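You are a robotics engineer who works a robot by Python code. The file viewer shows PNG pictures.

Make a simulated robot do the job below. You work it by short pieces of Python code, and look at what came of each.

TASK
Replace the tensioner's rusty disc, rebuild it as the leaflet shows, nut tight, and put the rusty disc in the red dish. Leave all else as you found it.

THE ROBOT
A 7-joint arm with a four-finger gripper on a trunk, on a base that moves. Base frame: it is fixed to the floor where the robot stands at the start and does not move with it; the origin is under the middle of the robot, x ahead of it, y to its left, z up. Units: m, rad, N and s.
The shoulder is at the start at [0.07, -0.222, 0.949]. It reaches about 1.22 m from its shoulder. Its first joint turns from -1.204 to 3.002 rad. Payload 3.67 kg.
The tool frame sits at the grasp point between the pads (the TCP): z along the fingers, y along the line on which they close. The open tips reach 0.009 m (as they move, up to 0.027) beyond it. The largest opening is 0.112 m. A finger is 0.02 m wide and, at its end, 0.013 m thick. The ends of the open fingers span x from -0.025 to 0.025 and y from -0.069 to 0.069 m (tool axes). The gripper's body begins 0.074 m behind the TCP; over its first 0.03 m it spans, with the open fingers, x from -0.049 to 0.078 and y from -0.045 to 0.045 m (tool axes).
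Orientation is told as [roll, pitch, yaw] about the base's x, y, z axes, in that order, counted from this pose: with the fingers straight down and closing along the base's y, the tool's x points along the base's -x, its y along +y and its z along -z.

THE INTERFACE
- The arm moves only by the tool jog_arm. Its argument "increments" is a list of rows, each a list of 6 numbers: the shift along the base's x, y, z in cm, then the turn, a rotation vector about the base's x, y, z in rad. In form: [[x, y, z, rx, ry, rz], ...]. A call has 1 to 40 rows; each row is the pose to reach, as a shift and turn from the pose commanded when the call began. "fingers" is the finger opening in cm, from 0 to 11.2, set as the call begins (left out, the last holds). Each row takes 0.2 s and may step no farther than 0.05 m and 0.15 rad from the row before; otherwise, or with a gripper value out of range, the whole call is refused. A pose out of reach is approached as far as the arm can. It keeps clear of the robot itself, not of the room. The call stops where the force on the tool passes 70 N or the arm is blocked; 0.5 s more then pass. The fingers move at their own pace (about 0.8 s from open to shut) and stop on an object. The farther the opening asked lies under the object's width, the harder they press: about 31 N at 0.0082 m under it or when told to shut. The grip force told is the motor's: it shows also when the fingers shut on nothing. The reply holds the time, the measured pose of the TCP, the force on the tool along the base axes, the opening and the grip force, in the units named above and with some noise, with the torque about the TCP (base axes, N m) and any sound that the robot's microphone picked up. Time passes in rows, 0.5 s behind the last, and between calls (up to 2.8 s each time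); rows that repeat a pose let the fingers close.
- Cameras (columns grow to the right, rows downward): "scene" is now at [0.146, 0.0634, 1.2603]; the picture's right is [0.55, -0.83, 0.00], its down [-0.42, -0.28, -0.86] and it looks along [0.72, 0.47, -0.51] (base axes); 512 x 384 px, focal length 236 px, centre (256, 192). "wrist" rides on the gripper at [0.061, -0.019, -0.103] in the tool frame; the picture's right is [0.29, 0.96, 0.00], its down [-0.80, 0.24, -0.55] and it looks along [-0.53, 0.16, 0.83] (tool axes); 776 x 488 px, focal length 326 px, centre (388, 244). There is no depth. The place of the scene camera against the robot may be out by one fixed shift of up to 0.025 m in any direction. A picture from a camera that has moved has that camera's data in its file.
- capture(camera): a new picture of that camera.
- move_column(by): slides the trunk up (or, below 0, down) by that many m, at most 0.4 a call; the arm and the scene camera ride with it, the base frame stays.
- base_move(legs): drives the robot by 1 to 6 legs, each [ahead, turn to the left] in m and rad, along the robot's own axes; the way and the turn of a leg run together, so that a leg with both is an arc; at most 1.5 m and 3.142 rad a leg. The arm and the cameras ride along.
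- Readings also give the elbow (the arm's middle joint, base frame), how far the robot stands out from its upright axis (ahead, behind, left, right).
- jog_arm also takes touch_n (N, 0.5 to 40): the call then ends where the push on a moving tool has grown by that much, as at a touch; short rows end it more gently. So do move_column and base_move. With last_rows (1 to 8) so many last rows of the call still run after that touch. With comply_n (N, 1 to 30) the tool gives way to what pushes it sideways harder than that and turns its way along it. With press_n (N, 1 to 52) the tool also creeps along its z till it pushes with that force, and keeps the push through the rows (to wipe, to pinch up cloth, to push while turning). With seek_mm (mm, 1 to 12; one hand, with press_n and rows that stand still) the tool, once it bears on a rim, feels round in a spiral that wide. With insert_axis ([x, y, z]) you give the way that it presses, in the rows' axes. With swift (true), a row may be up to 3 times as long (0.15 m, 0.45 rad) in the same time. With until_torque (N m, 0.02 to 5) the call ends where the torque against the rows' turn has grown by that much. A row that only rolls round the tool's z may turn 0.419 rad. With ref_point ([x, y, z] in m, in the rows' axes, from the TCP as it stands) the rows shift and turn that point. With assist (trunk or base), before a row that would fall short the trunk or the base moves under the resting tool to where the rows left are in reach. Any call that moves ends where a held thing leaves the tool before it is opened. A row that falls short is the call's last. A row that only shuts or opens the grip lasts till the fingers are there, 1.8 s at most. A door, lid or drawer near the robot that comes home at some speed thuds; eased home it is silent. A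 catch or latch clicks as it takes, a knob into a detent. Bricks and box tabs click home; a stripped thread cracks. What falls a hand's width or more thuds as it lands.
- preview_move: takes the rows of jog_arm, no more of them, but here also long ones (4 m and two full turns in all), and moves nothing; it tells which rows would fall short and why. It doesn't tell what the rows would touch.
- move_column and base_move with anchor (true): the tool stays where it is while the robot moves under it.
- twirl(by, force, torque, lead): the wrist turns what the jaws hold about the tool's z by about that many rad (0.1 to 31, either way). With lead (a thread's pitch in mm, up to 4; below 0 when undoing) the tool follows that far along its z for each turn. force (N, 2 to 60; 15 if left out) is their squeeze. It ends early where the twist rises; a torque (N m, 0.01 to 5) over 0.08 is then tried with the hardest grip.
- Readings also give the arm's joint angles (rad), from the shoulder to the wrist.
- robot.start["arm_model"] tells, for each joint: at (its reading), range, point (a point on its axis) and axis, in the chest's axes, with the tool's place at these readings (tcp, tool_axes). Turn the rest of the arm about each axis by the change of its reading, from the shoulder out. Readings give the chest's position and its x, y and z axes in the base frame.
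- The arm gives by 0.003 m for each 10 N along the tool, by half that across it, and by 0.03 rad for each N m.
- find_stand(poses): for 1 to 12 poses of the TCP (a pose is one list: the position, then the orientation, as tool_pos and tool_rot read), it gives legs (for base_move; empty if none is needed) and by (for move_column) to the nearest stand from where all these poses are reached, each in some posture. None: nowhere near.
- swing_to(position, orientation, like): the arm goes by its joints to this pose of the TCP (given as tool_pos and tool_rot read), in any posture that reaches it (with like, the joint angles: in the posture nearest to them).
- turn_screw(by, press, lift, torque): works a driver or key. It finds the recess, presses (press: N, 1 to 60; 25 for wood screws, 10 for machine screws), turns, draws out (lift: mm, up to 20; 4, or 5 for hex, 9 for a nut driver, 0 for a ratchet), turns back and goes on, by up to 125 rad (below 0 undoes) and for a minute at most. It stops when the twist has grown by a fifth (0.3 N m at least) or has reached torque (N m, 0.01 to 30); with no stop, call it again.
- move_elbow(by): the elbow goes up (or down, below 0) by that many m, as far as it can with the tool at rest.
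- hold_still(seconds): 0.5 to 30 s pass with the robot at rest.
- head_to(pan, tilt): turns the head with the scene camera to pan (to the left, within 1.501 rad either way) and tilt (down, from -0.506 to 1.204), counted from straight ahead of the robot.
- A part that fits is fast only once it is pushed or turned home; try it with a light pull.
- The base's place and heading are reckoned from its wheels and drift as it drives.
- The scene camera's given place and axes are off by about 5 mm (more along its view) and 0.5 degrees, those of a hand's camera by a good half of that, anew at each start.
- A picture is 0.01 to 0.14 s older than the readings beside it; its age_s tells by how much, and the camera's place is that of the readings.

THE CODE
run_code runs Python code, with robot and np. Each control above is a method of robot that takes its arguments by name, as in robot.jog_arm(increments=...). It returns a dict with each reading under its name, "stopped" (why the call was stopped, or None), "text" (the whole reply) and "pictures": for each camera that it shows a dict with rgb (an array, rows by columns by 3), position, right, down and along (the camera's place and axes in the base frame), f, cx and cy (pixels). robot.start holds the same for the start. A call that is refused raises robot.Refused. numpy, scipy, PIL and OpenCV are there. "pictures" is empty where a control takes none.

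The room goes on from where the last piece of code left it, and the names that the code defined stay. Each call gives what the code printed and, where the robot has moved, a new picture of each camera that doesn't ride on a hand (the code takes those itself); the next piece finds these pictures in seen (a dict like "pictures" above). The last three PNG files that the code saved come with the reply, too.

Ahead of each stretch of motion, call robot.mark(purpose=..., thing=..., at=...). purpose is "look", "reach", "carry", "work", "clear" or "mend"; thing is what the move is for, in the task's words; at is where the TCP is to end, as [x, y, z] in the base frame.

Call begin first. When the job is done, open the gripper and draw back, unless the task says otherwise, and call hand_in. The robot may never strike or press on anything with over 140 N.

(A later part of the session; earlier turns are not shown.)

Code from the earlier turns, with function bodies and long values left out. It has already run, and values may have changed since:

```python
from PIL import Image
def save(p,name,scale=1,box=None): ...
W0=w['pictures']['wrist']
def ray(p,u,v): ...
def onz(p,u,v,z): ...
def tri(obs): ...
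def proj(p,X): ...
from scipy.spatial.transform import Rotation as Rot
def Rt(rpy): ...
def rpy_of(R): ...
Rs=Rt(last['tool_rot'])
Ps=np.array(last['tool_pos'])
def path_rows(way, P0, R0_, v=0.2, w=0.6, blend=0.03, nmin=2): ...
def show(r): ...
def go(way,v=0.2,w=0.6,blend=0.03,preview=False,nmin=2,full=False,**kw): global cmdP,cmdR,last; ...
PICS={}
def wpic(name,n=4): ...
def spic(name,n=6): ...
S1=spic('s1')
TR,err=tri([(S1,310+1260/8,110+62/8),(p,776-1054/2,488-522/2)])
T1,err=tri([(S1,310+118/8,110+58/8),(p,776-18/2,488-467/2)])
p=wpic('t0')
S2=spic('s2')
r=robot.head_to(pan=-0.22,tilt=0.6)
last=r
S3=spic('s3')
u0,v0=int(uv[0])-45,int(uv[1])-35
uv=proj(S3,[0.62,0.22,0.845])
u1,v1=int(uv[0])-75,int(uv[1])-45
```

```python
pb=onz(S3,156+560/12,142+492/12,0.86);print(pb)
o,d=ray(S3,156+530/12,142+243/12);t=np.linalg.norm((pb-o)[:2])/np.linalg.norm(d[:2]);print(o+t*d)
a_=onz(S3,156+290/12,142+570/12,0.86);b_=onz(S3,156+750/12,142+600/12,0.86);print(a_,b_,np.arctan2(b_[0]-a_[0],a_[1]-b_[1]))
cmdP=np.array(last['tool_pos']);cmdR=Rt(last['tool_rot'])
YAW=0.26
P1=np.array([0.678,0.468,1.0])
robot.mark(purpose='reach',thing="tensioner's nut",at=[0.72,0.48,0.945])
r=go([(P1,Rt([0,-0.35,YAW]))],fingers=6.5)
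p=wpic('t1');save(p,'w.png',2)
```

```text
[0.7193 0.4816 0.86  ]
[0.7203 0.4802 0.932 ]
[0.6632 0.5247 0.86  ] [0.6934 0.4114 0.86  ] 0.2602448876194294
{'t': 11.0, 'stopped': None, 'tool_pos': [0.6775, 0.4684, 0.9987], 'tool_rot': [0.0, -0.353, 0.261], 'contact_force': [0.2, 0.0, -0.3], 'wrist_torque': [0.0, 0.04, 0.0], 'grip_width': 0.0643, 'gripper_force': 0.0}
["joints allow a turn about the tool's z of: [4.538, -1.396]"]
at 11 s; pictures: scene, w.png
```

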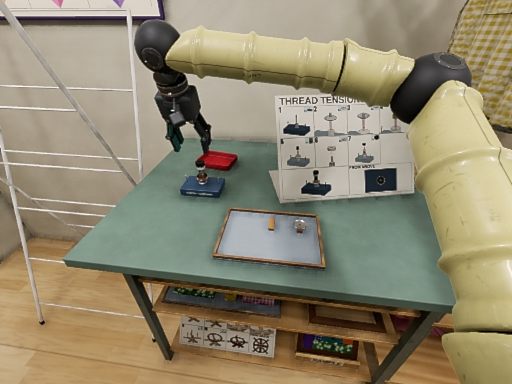

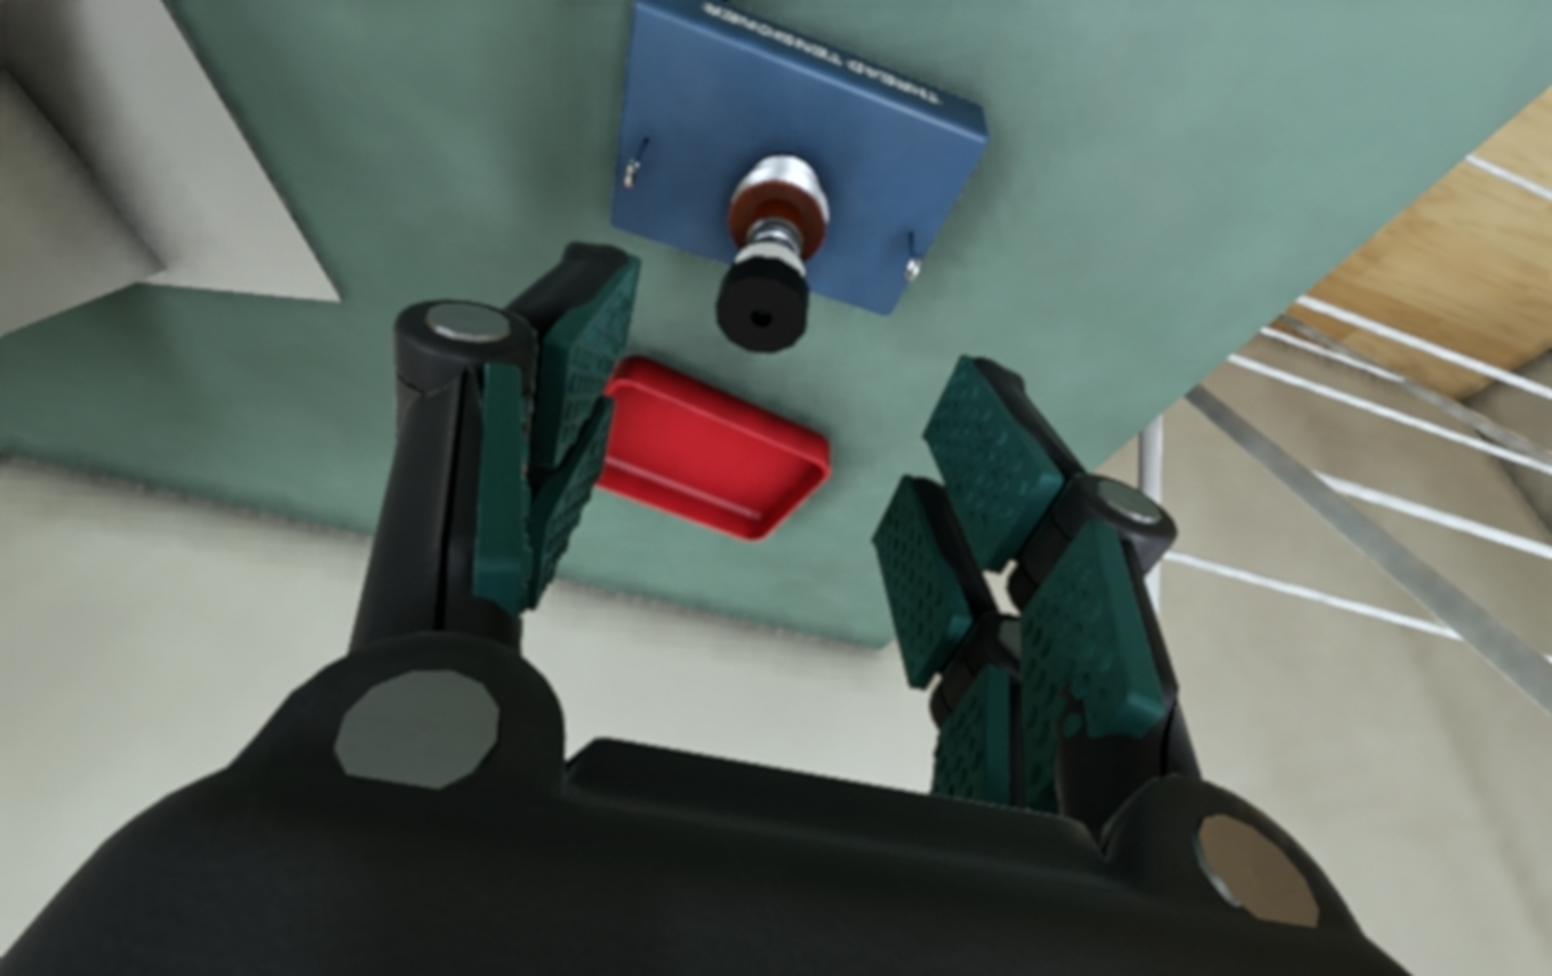

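```python
from PIL import ImageDraw
def zoom(p,name,box,sc=8,gamma=1.0,marks=(),curves=(),step=10):
    a=(255*(p['rgb']/255.)**gamma).astype(np.uint8)
    im=Image.fromarray(a).crop(box);im=im.resize((im.width*sc,im.height*sc),Image.BICUBIC)
    d=ImageDraw.Draw(im)
    for u in range((box[0]//step+1)*step,box[2],step):
        x=(u-box[0])*sc;d.line([(x,0),(x,8)],fill='yellow');d.text((x+2,8),str(u),fill='yellow')
    for v in range((box[1]//step+1)*step,box[3],step):
        y=(v-box[1])*sc;d.line([(0,y),(8,y)],fill='yellow');d.text((10,y-5),str(v),fill='yellow')
    for (u,v) in marks:
        x=(u-box[0])*sc;y=(v-box[1])*sc;d.line([(x-6,y),(x+6,y)],fill='magenta');d.line([(x,y-6),(x,y+6)],fill='magenta')
    for c in curves:
        for (u,v) in c:
            x=(u-box[0])*sc;y=(v-box[1])*sc;d.ellipse([x-1,y-1,x+1,y+1],fill='lime')
    im.save(name)
p=wpic('t1',10)
zoom(p,'a.png',(330,65,450,185),9,0.6)
zoom(p,'b.png',(290,0,510,170),6,0.8)
print(tri([(p,381,159),(S3,156+530/12,142+243/12)]))
print(onz(p,381,159,0.93))
for z in (0.85,0.86):
    c=[onz(p,u/2,v/2,z) for u,v in [(636,4),(987,138),(888,315),(611,220)]];print(np.mean(c,0),[np.linalg.norm(c[i]-c[i-1]) for i in range(4)])
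```

```text
(array([0.6941, 0.464 , 0.9462]), [0.0027, 0.0027])
[0.7039 0.4705 0.93  ]
[0.7085 0.4718 0.85  ] [np.float64(0.07328398329385707), np.float64(0.11557823808722516), np.float64(0.07604019657880991), np.float64(0.11625153880282345)]
[0.7035 0.4698 0.86  ] [np.float64(0.0700196633253112), np.float64(0.11042998694748236), np.float64(0.07265310541717021), np.float64(0.11107329653989154)]
at 11 s; pictures: a.png, b.png
```

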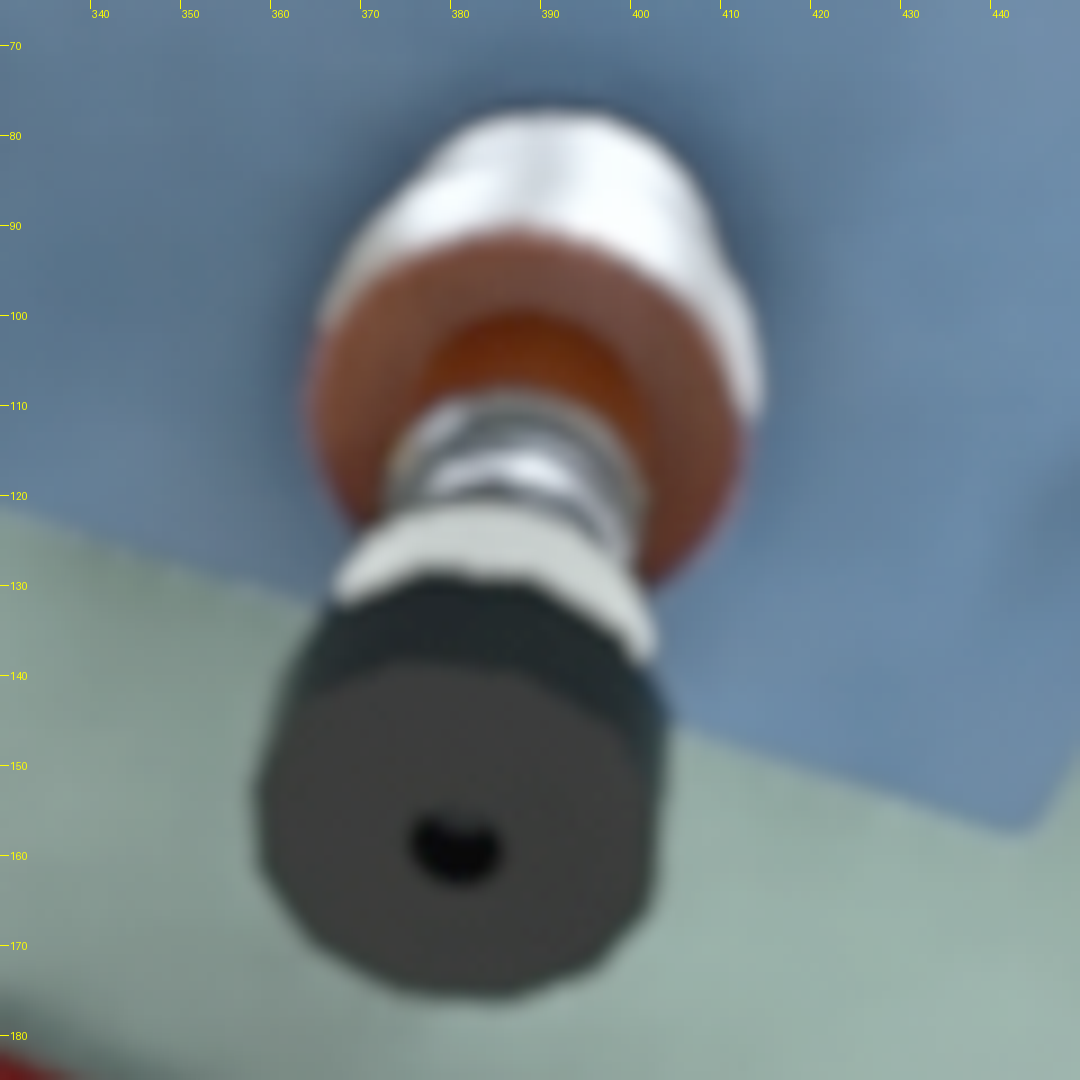

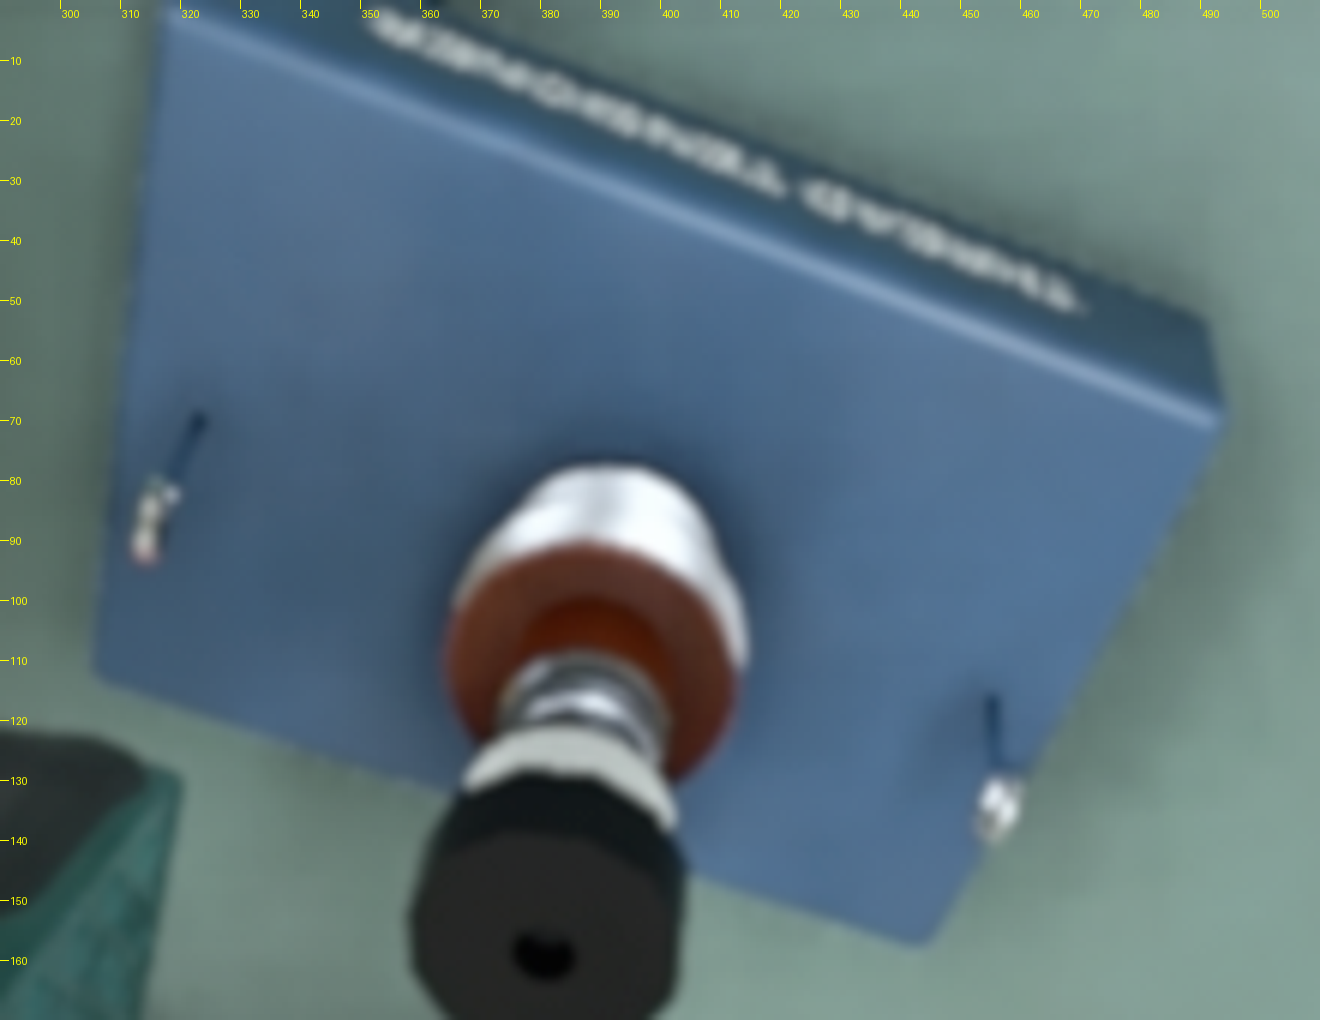

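```python
POSE={'t1':(np.array(last['tool_pos']),Rt(last['tool_rot']),last['grip_width'])}
r=go([([0.705,0.471,0.975],Rt([0,0,YAW]))],fingers=4.2,v=0.1)
def snap(name,n=8):
    p=wpic(name,n);POSE[name]=(np.array(last['tool_pos']),Rt(last['tool_rot']),last['grip_width']);return p
p=snap('t2');save(p,'w.png',2)
for n in ('t1','t2'):
    q=PICS[n];P,R,g=POSE[n];print(R.T@(q['position']-P),Rot.from_matrix(R.T@np.stack([q['right'],q['down'],q['along']],1)).as_rotvec())
print([robot.capture(camera='wrist')['pictures']['wrist']['position'] for _ in range(3)])
```

```text
{'t': 12.3, 'stopped': None, 'tool_pos': [0.7042, 0.4711, 0.9762], 'tool_rot': [0.002, 0.003, 0.265], 'contact_force': [0.2, 0.1, 1.3], 'wrist_torque': [0.01, -0.01, -0.03], 'grip_width': 0.0415, 'gripper_force': 0.1}
["joints allow a turn about the tool's z of: [5.236, -1.222]"]
[ 0.0585 -0.0191 -0.1023] [-0.5067 -0.3726  1.2365]
[ 0.0599 -0.0183 -0.1045] [-0.503  -0.3754  1.2428]
[array([0.6516, 0.4376, 1.0808]), array([0.6516, 0.4376, 1.0808]), array([0.6516, 0.4376, 1.0808])]
at 12 s; pictures: scene, w.png
```

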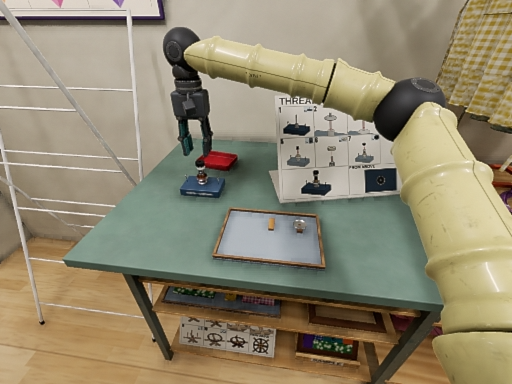

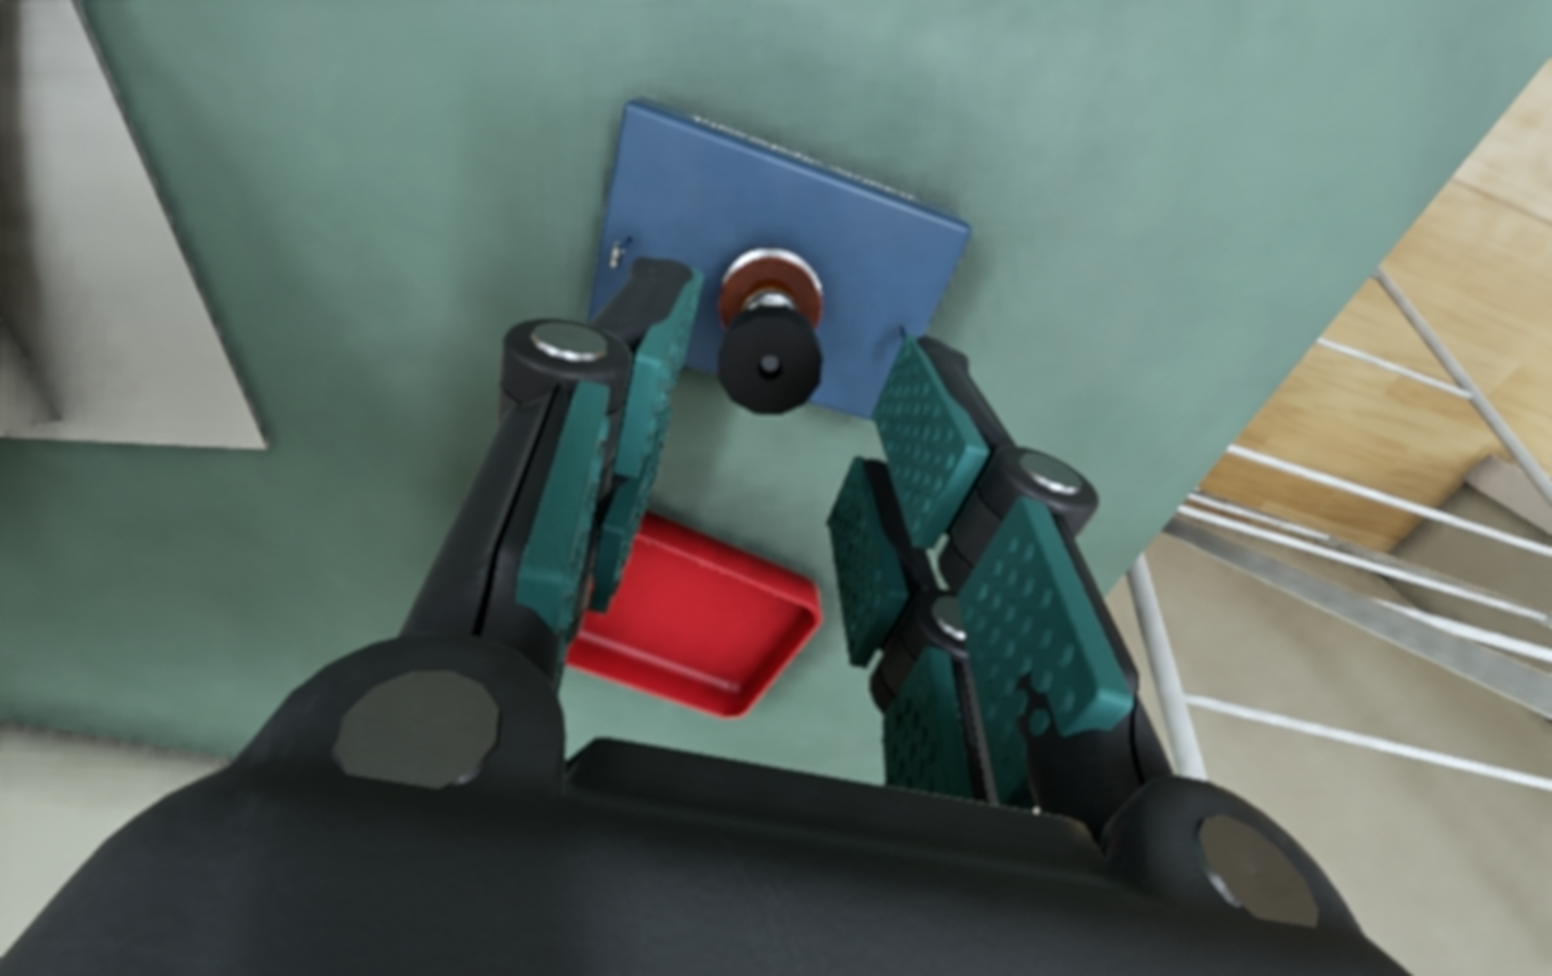

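```python
zoom(PICS['t2'],'a.png',(300,110,490,290),7,0.55)
zoom(PICS['t0'],'b.png',(160,100,270,290),7,0.6)
zoom(PICS['t0'],'c.png',(470,195,620,345),8,0.6)
```

```text
at 12 s; pictures: a.png, b.png, c.png
```

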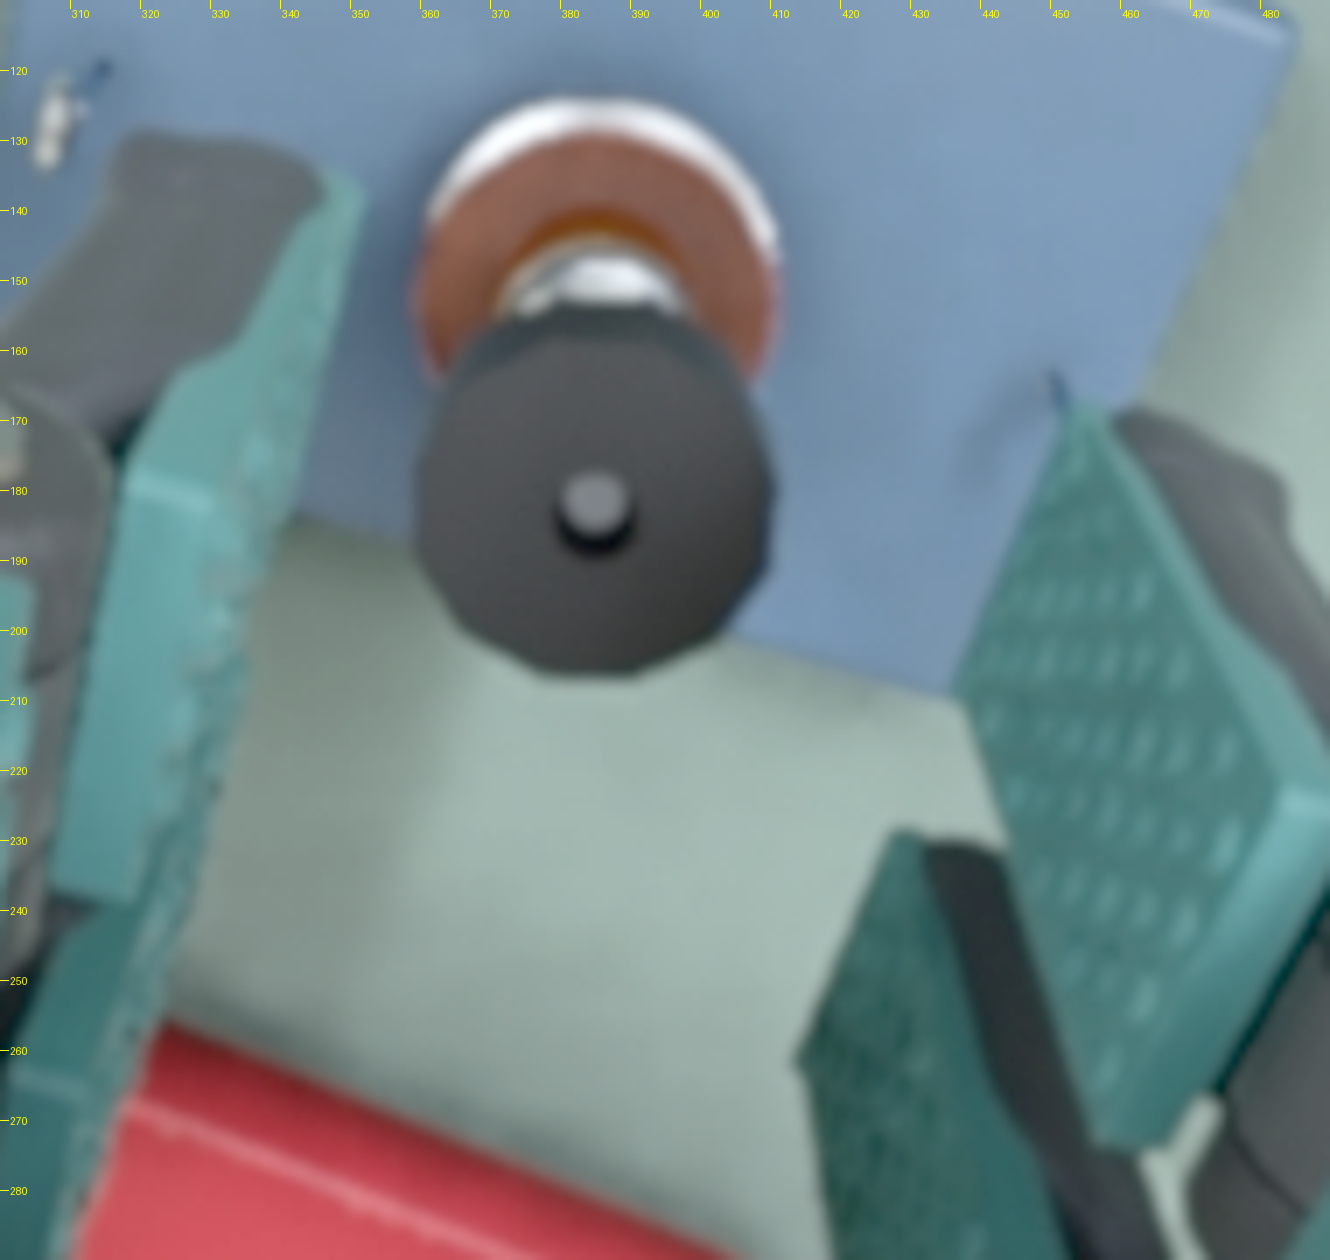

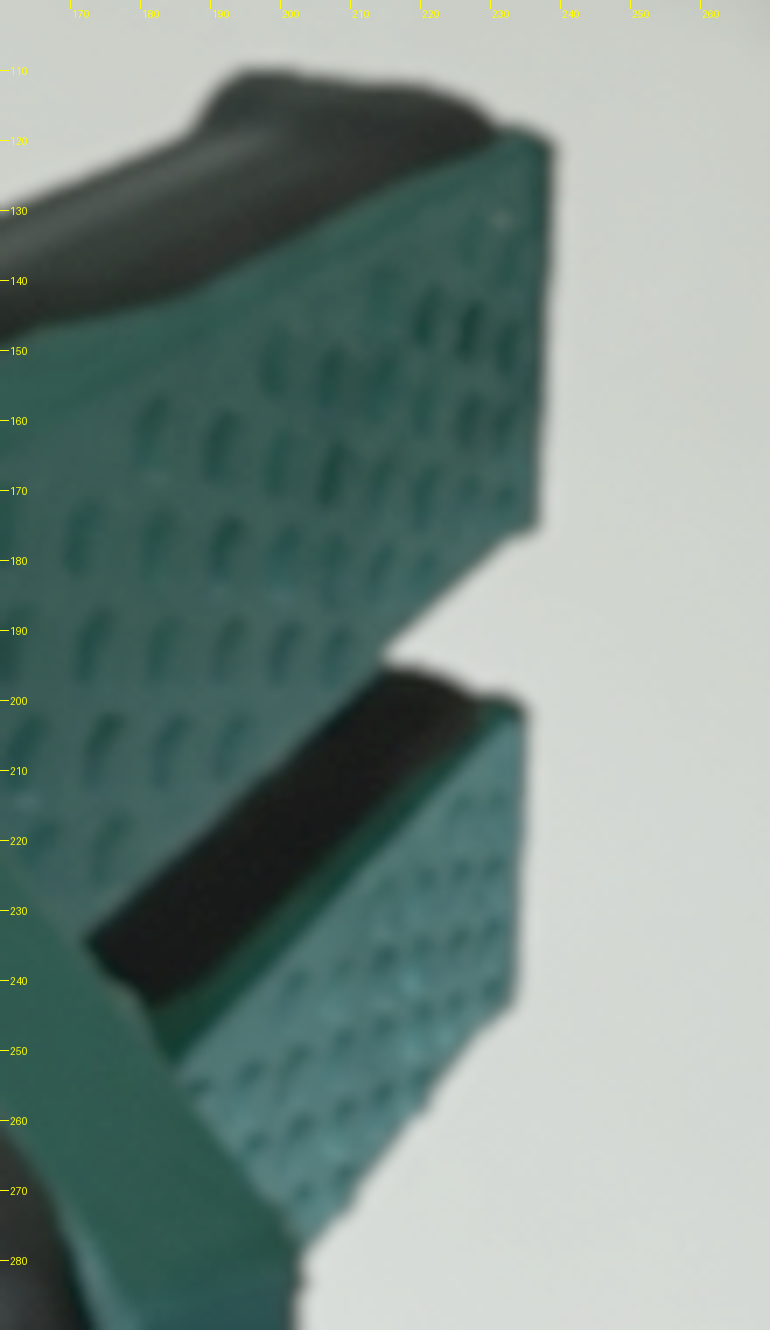

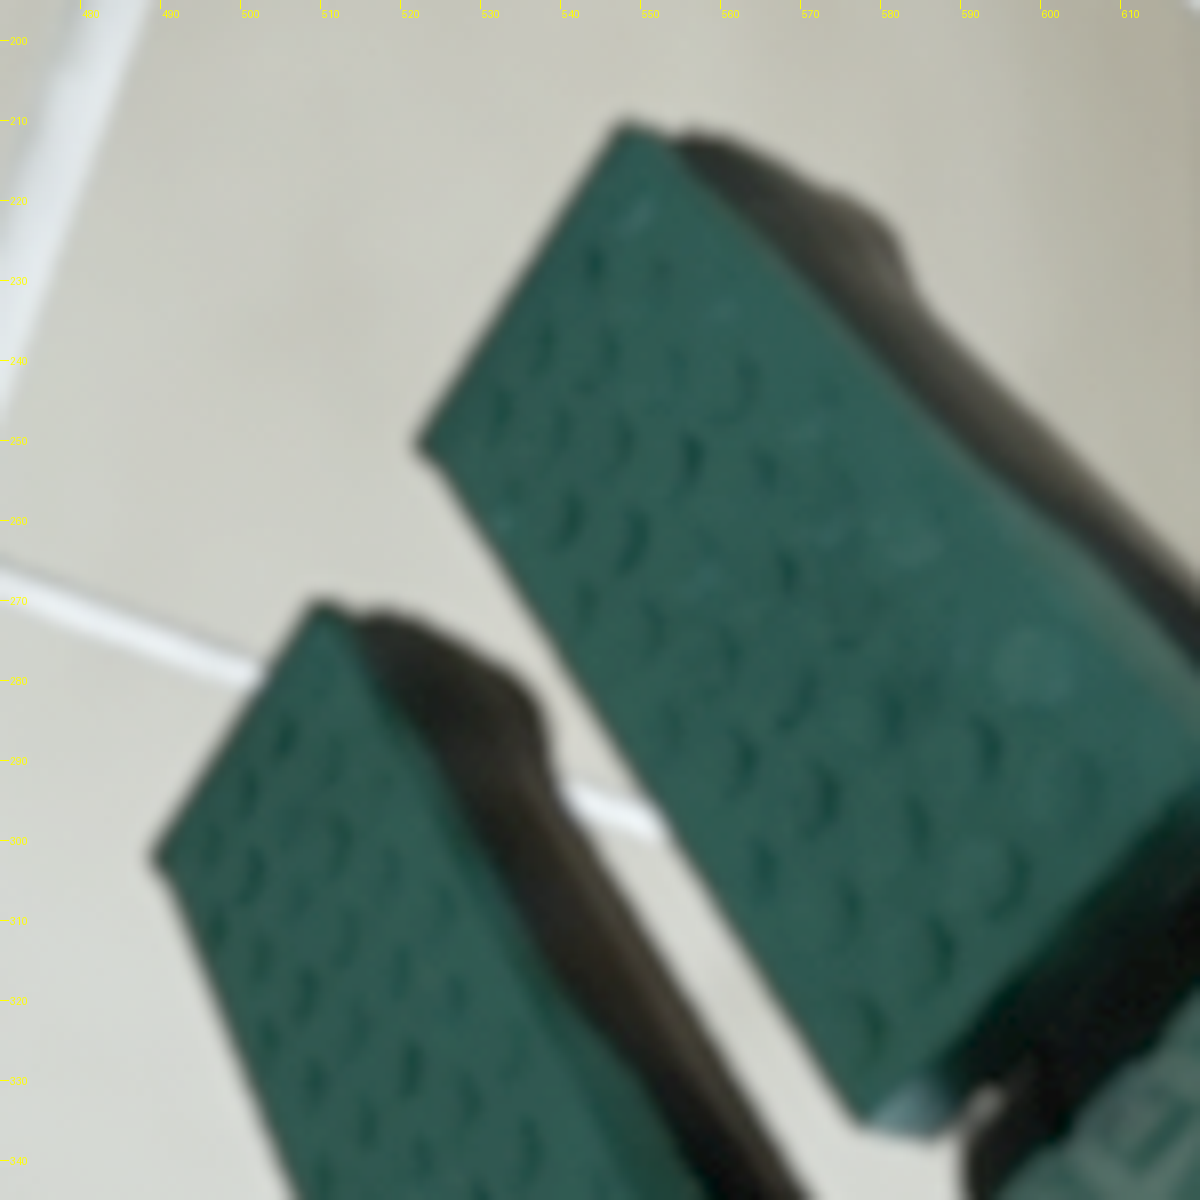

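```python
from scipy.optimize import least_squares
def camR(q): 
    return Rot.from_matrix(np.stack([q['right'],q['down'],q['along']],1)).as_matrix()
samples=[(Ps,Rs,W0),(np.array([0.8385,0.0153,1.1374]),Rt([0.062,-0.709,0.033]),PICS['leaf']),(np.array([0.7403,0.5132,1.1347]),Rt([0.063,-0.709,0.631]),PICS['t0'])]+[(POSE[n][0],POSE[n][1],PICS[n]) for n in ('t1','t2')]
for P,R,q in samples: print(R.T@(q['position']-P),Rot.from_matrix(R.T@camR(q)).as_rotvec())
GR=Rot.from_matrix(np.array([R.T@camR(q) for P,R,q in samples])).mean().as_matrix();GP=np.array([0.0607,-0.0188,-0.1032]);print(GR)
F=325.8
def pj(X,cp,cr):
    d=(np.atleast_2d(X)-cp)@cr;return np.stack([388+F*d[:,0]/d[:,2],244+F*d[:,1]/d[:,2]],1)
uvs=np.array([(239.2,120),(236.8,175.7),(235.5,201),(233.6,243),(547.7,209.3),(521.5,250.3),(509.2,269.2),(488.6,302.2)])
def tipsX(xo,xi,hw,z): return np.array([[x,y,z] for y in (-hw,hw) for x in (xo,xi,-xi,-xo)])
print(pj(tipsX(.025,.005,.056,.009),GP,GR)-uvs)
def res(x):
    cr=Rot.from_rotvec(x[3:6]).as_matrix()@GR
    return np.r_[(pj(tipsX(x[6],x[7],x[8],0.009),GP+x[:3],cr)-uvs).ravel()/0.4,x[:3]/0.003,x[3:6]/0.005,(x[6]-.025)/.0005,(x[7]-.005)/.001,(x[8]-.056)/.0004]
o=least_squares(res,[0,0,0,0,0,0,.025,.005,.056],x_scale=0.001);print(o.x,o.fun[:16]*.4)
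print(tri([(PICS['t1'],380.7,158.6),(PICS['t2'],385,183.3)]))
print(tri([(PICS['t1'],323.2,69.5),(PICS['t2'],315,119.5)]),tri([(PICS['t1'],455.3,116),(PICS['t2'],450.3,163.3)]),tri([(PICS['t1'],494,69.5),(PICS['t2'],485.5,114.5)]))
```

```text
[ 0.0614 -0.0177 -0.1039] [-0.5042 -0.3766  1.2396]
[ 0.0601 -0.02   -0.1005] [-0.506  -0.3734  1.2383]
[ 0.0604 -0.0182 -0.1036] [-0.5023 -0.3737  1.2391]
[ 0.0585 -0.0191 -0.1023] [-0.5067 -0.3726  1.2365]
[ 0.0599 -0.0183 -0.1045] [-0.503  -0.3754  1.2428]
[[ 0.2885 -0.7971 -0.5304]
 [ 0.9575  0.2399  0.1602]
 [-0.0004 -0.5541  0.8325]]
[[ 8.0335 -6.5693]
 [ 7.1312 -6.0305]
 [ 6.9948 -6.87  ]
 [ 6.3661 -5.8063]
 [ 0.8833 -6.6093]
 [ 0.527  -5.8651]
 [ 1.0556 -6.2614]
 [ 0.5963 -6.1582]]
[ 0.0012  0.0011  0.0032 -0.0008  0.0015  0.0022  0.0247  0.0051  0.0562] [-0.0214 -0.0063 -0.0907 -0.1316  0.0871 -0.1741  0.1016  0.2615 -0.0197
 -0.0044 -0.054   0.0842  0.089   0.2247 -0.0755 -0.2533]
(array([0.7088, 0.472 , 0.9233]), [0.0003, 0.0003])
(array([0.7202, 0.4237, 0.8524]), [0.0005, 0.0005]) (array([0.6967, 0.5194, 0.852 ]), [0.0002, 0.0002]) (array([0.6577, 0.5188, 0.8514]), [0.0, 0.0])
at 12 s; pictures: none, as the robot has not moved
```

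```python
TP=GP+o.x[:3];TRm=Rot.from_rotvec(o.x[3:6]).as_matrix()@GR
def tool_of(q):
    R=camR(q)@GR.T;return q['position']-R@GP,R
def cor(q):
    if isinstance(q,str): q=PICS[q]
    P,R=tool_of(q);c=R@TRm
    return dict(q,position=P+R@TP,right=c[:,0],down=c[:,1],along=c[:,2])
TOOLCAM=dict(position=TP,right=TRm[:,0],down=TRm[:,1],along=TRm[:,2],f=F,cx=388,cy=244)
for n in ('t1','t2'): P,R=tool_of(PICS[n]);print(P,rpy_of(R))
A,B=cor('t1'),cor('t2')
print(tri([(A,380.7,158.6),(B,385,183.3)]))
print(tri([(A,323.2,69.5),(B,315,119.5)]),tri([(A,455.3,116),(B,450.3,163.3)]),tri([(A,494,69.5),(B,485.5,114.5)]))
print('pin top',tri([(A,313.8,93.5),(B,306.5,133.5)]))
print('leaf corner',tri([(A,341/2,302/2),(B,267/2,448/2)]))
print('dish corner',tri([(A,755/2,539/2),(B,735/2,716/2)]),tri([(A,830/2,470/2),(B,821/2,618/2)]))
def onx(u,v,x):
    o_,d=ray(TOOLCAM,u,v);return o_+d*(x-o_[0])/d[0]
print('w=.0415',onx(352,136,.0247),onx(452.7,166.5,.0247),onx(435.7,208.5,.0051),onx(427.7,228,-.0051),onx(413.3,261.3,-.0247))
print('w=.0643',onx(320.5,129,.0247),onx(481.5,177.5,.0247),onx(461.5,218,.0051),onx(452.5,238,-.0051),onx(436,270.5,-.0247))
def circ(c,r,n=48,R=np.eye(3)):
    a=np.linspace(0,2*np.pi,n,endpoint=False);return np.array(c)+r*np.stack([np.cos(a),np.sin(a),0*a],1)@R.T
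N,_=tri([(A,380.7,158.6),(B,385,183.3)])
for q,pts in ((A,[(388,111.5),(389.5,104),(387,121),(384.5,137),(382.5,146)]),(B,[(385.2,153),(385.5,148)])):
    for u,v in pts:
        o_,d=ray(q,u,v);t=((N-o_)[:2]@d[:2])/(d[:2]@d[:2]);X=o_+t*d;print((u,v),X,'mm/px',1000*((X-o_)@q['along'])/F)
```

```text
[0.6797 0.469  0.9987] [ 0.0006 -0.3534  0.2645]
[0.705  0.4715 0.9774] [0.0013 0.0036 0.2613]
(array([0.7063, 0.4721, 0.9224]), [0.0003, 0.0003])
(array([0.7171, 0.4247, 0.8529]), [0.0006, 0.0006]) (array([0.6943, 0.5188, 0.8525]), [0.0002, 0.0002]) (array([0.656 , 0.5182, 0.8523]), [0.0, 0.0])
pin top (array([0.7189, 0.4255, 0.8803]), [0.0006, 0.0006])
leaf corner (array([0.8805, 0.3283, 0.8359]), [0.001, 0.001])
dish corner (array([0.9224, 0.5808, 0.8443]), [0.0007, 0.0007]) (array([0.8389, 0.5826, 0.839 ]), [0.0003, 0.0003])
w=.0415 [ 0.0247 -0.0208  0.0275] [0.0247 0.0209 0.0269] [0.0051 0.0211 0.0266] [-0.0051  0.0212  0.0265] [-0.0247  0.0212  0.0266]
w=.0643 [ 0.0247 -0.0326  0.0246] [0.0247 0.0328 0.0237] [0.0051 0.0328 0.0241] [-0.0051  0.0327  0.0233] [-0.0247  0.0325  0.0235]
(388, 111.5) [0.7064 0.4719 0.8743] mm/px 0.6552408377749094
(389.5, 104) [0.7063 0.472  0.8652] mm/px 0.6721150965137448
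(387, 121) [0.7062 0.4723 0.8851] mm/px 0.6355253319276233
(384.5, 137) [0.7062 0.4725 0.902 ] mm/px 0.6044763037101751
(382.5, 146) [0.7063 0.4722 0.911 ] mm/px 0.5880458141070329
(385.2, 153) [0.7065 0.4718 0.8735] mm/px 0.633704884750374
(385.5, 148) [0.7064 0.472  0.8631] mm/px 0.660394967764923
at 12 s; pictures: none, as the robot has not moved
```

```python
AX=np.array([0.7063,0.4721])
parts=[(0.9224,0.013),(0.9224,0.003),(0.9104,0.013),(0.9025,0.0115),(0.884,0.009),(0.871,0.009),(0.874,0.0163),(0.866,0.0165),(0.8525,0.0125)]
for q,nm,box in ((A,'a.png',(330,65,450,185)),(B,'b.png',(335,115,435,215))):
    zoom(q,nm,box,10,0.6,curves=[proj(q,circ([*AX,z],r)) for z,r in parts])
```

```text
at 12 s; pictures: a.png, b.png
```

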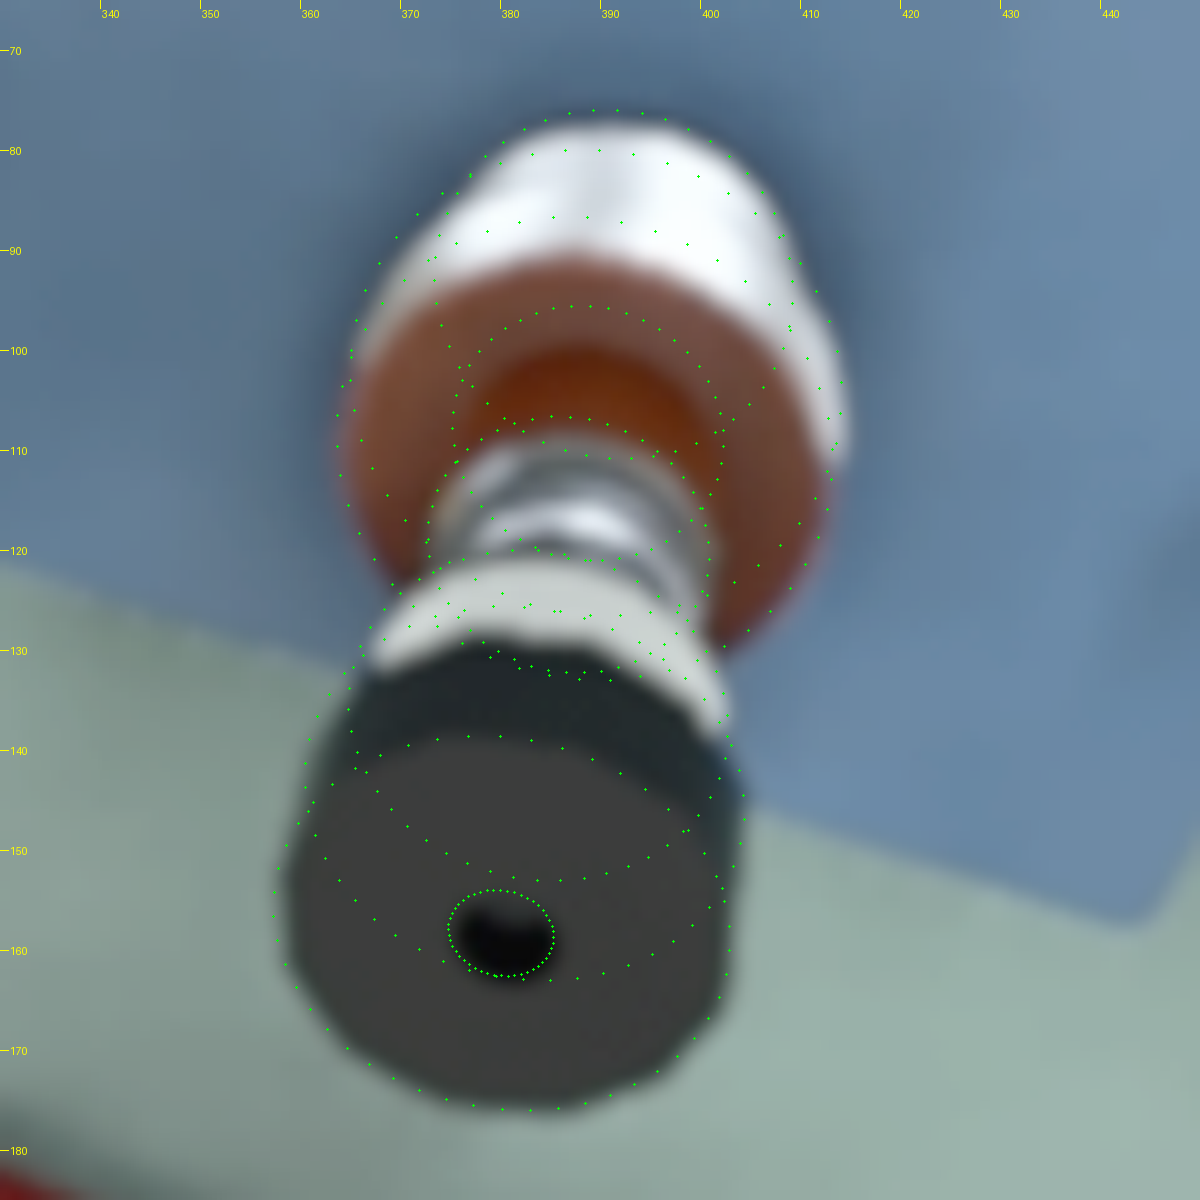

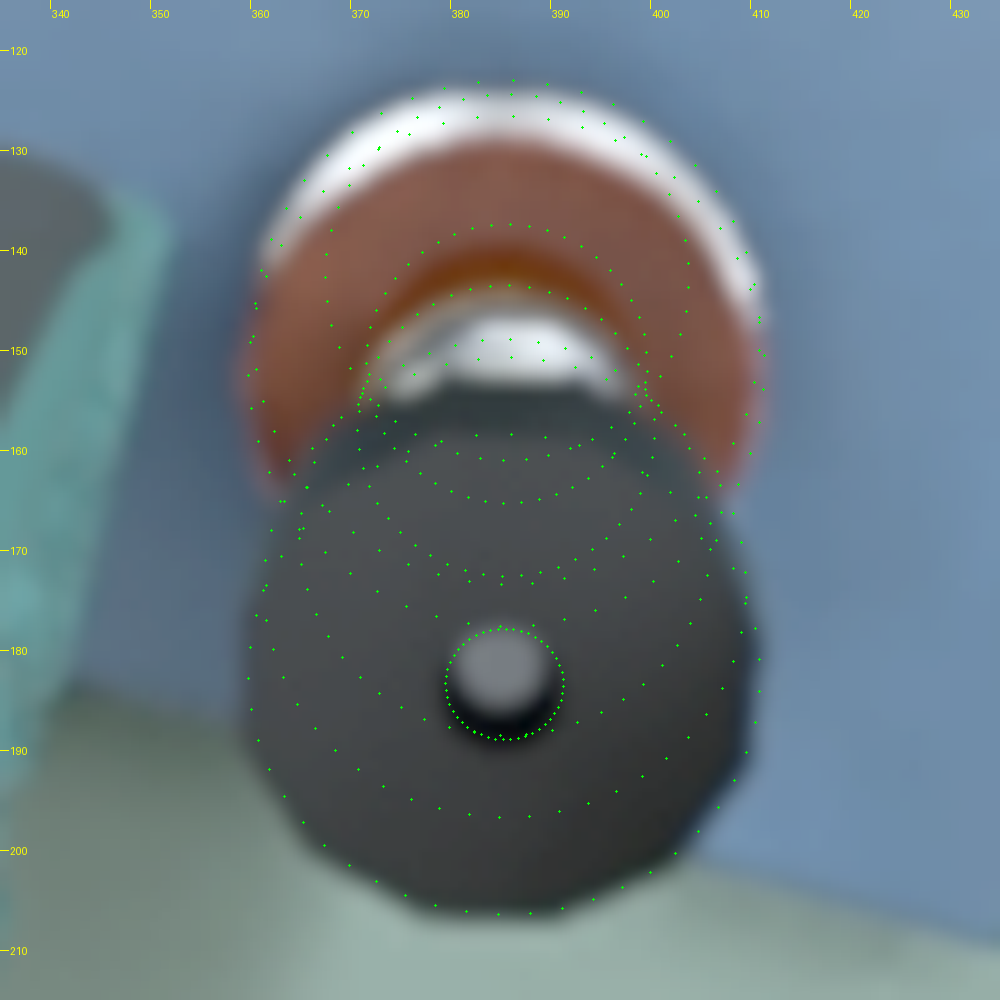

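```python
def sync(rot=True):
    global cmdP,cmdR
    P,R=tool_of(robot.capture(camera='wrist')['pictures']['wrist'])
    cmdP=P
    if rot: cmdR=R
    return P,R
def where(tag=''):
    q=robot.capture(camera='wrist')['pictures']['wrist'];P,R=tool_of(q)
    samples.append((np.array(last['tool_pos']),Rt(last['tool_rot']),{k:v for k,v in q.items() if k!='rgb'}))
    print(tag,'TCP',P,'rpy',rpy_of(R),'err mm',np.round((P-cmdP)*1000,1));return P,R
RD=Rt([0,0,YAW])
sync()
robot.mark(purpose='reach',thing="tensioner's nut",at=[*AX,0.9395])
r=go([([*AX,0.9395],RD)],v=0.06,fingers=3.4);where()
p=snap('t3');Cq=cor(p)
zoom(Cq,'a.png',(300,110,480,280),7,0.6,curves=[proj(Cq,circ([*AX,z],r)) for z,r in parts[:2]])
```

```text
{'t': 14.0, 'stopped': None, 'tool_pos': [0.7064, 0.4721, 0.9364], 'tool_rot': [0.002, -0.002, 0.261], 'contact_force': [0.0, 1.2, 0.9], 'wrist_torque': [-0.01, -0.03, 0.03], 'grip_width': 0.0337, 'gripper_force': 0.1}
["joints allow a turn about the tool's z of: [5.236, -1.222]"]
 TCP [0.7073 0.472  0.9365] rpy [ 0.0012 -0.0049  0.2617] err mm [ 1.  -0.1 -3. ]
at 14 s; pictures: scene, a.png
```

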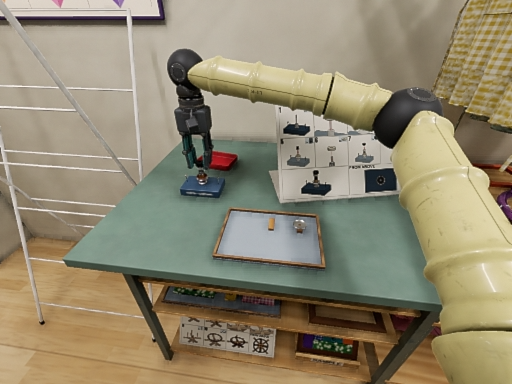

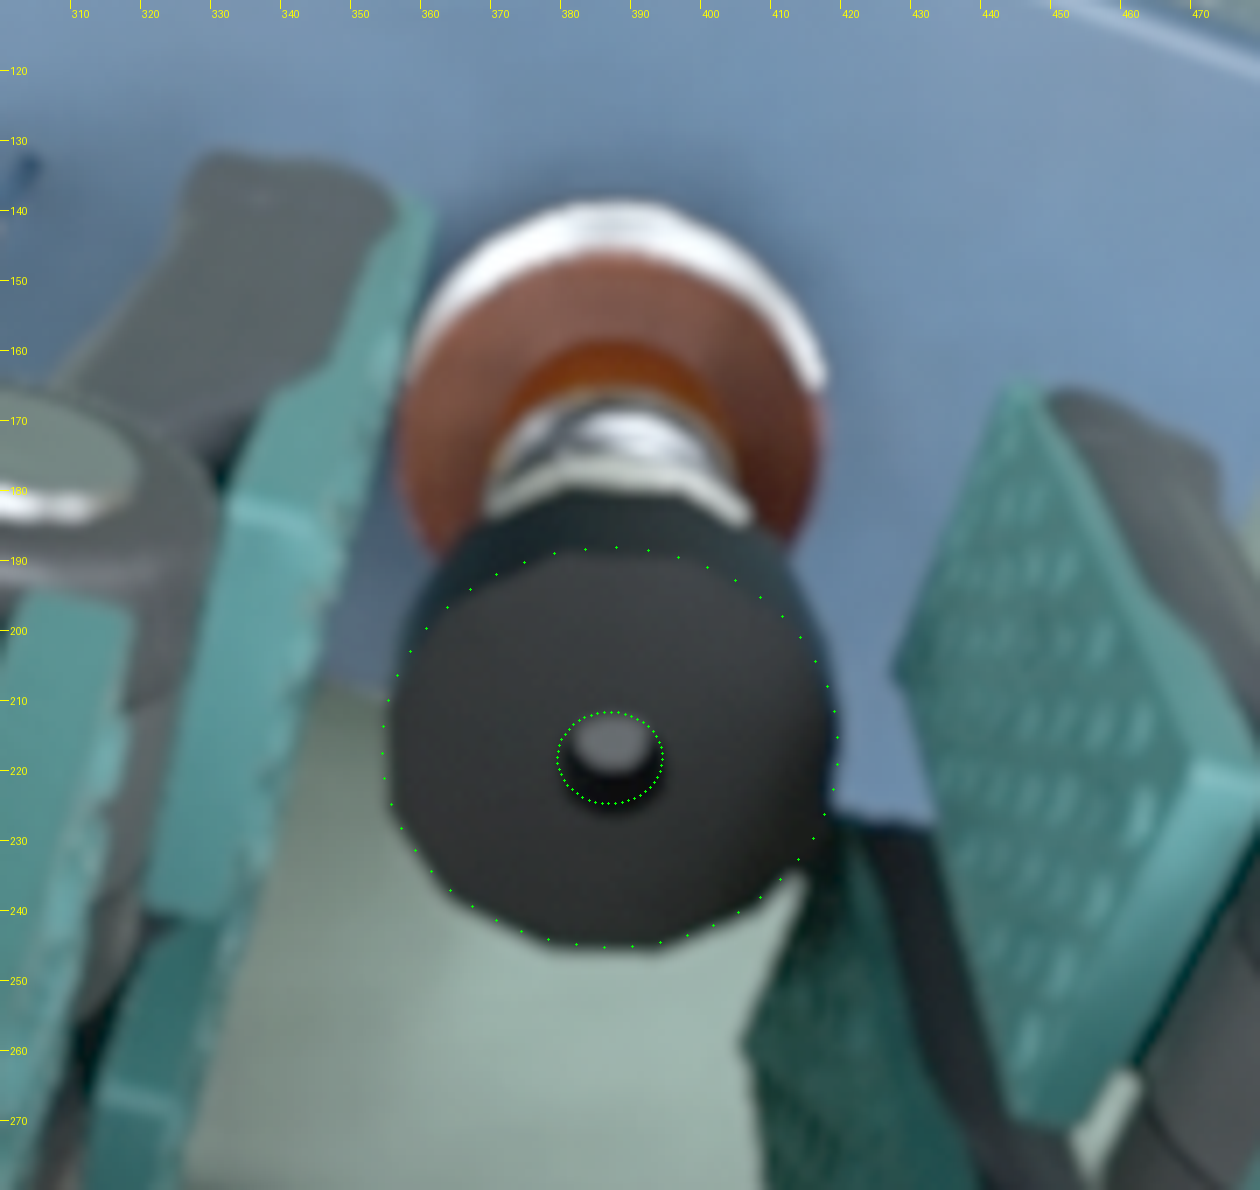

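```python
P,R=where()
P0_,R0_=tool_of(PICS['t0']);print(P0_,rpy_of(R0_))
print(tri([(A,380.7,158.6),(B,385,183.3),(Cq,387.4,218.7)]))
sync()
r=go([([*AX,0.939],RD)],v=0.02,fingers=2.1,nmin=4);where()
p=snap('t4');Cq=cor(p)
zoom(Cq,'a.png',(300,110,480,280),7,0.6,curves=[proj(Cq,circ([*AX,z],r)) for z,r in parts[:2]])
```

```text
TCP [0.7073 0.472  0.9365] rpy [ 0.0012 -0.0049  0.2617] err mm [ 1.  -0.1 -3. ]
[0.74   0.5136 1.135 ] [ 0.0615 -0.7074  0.6313]
(array([0.7063, 0.4722, 0.9224]), [0.0003, 0.0003, 0.0001])
{'t': 15.2, 'stopped': None, 'tool_pos': [0.7063, 0.4725, 0.9385], 'tool_rot': [-0.006, -0.003, 0.255], 'contact_force': [3.7, 2.7, -5.2], 'wrist_torque': [0.02, -0.06, -0.08], 'grip_width': 0.0244, 'gripper_force': 9.0}
["joints allow a turn about the tool's z of: [5.236, -1.222]"]
 TCP [0.7078 0.4738 0.9389] rpy [-0.0047 -0.0009  0.2548] err mm [ 1.5  1.7 -0.1]
at 15 s; pictures: scene, a.png
```

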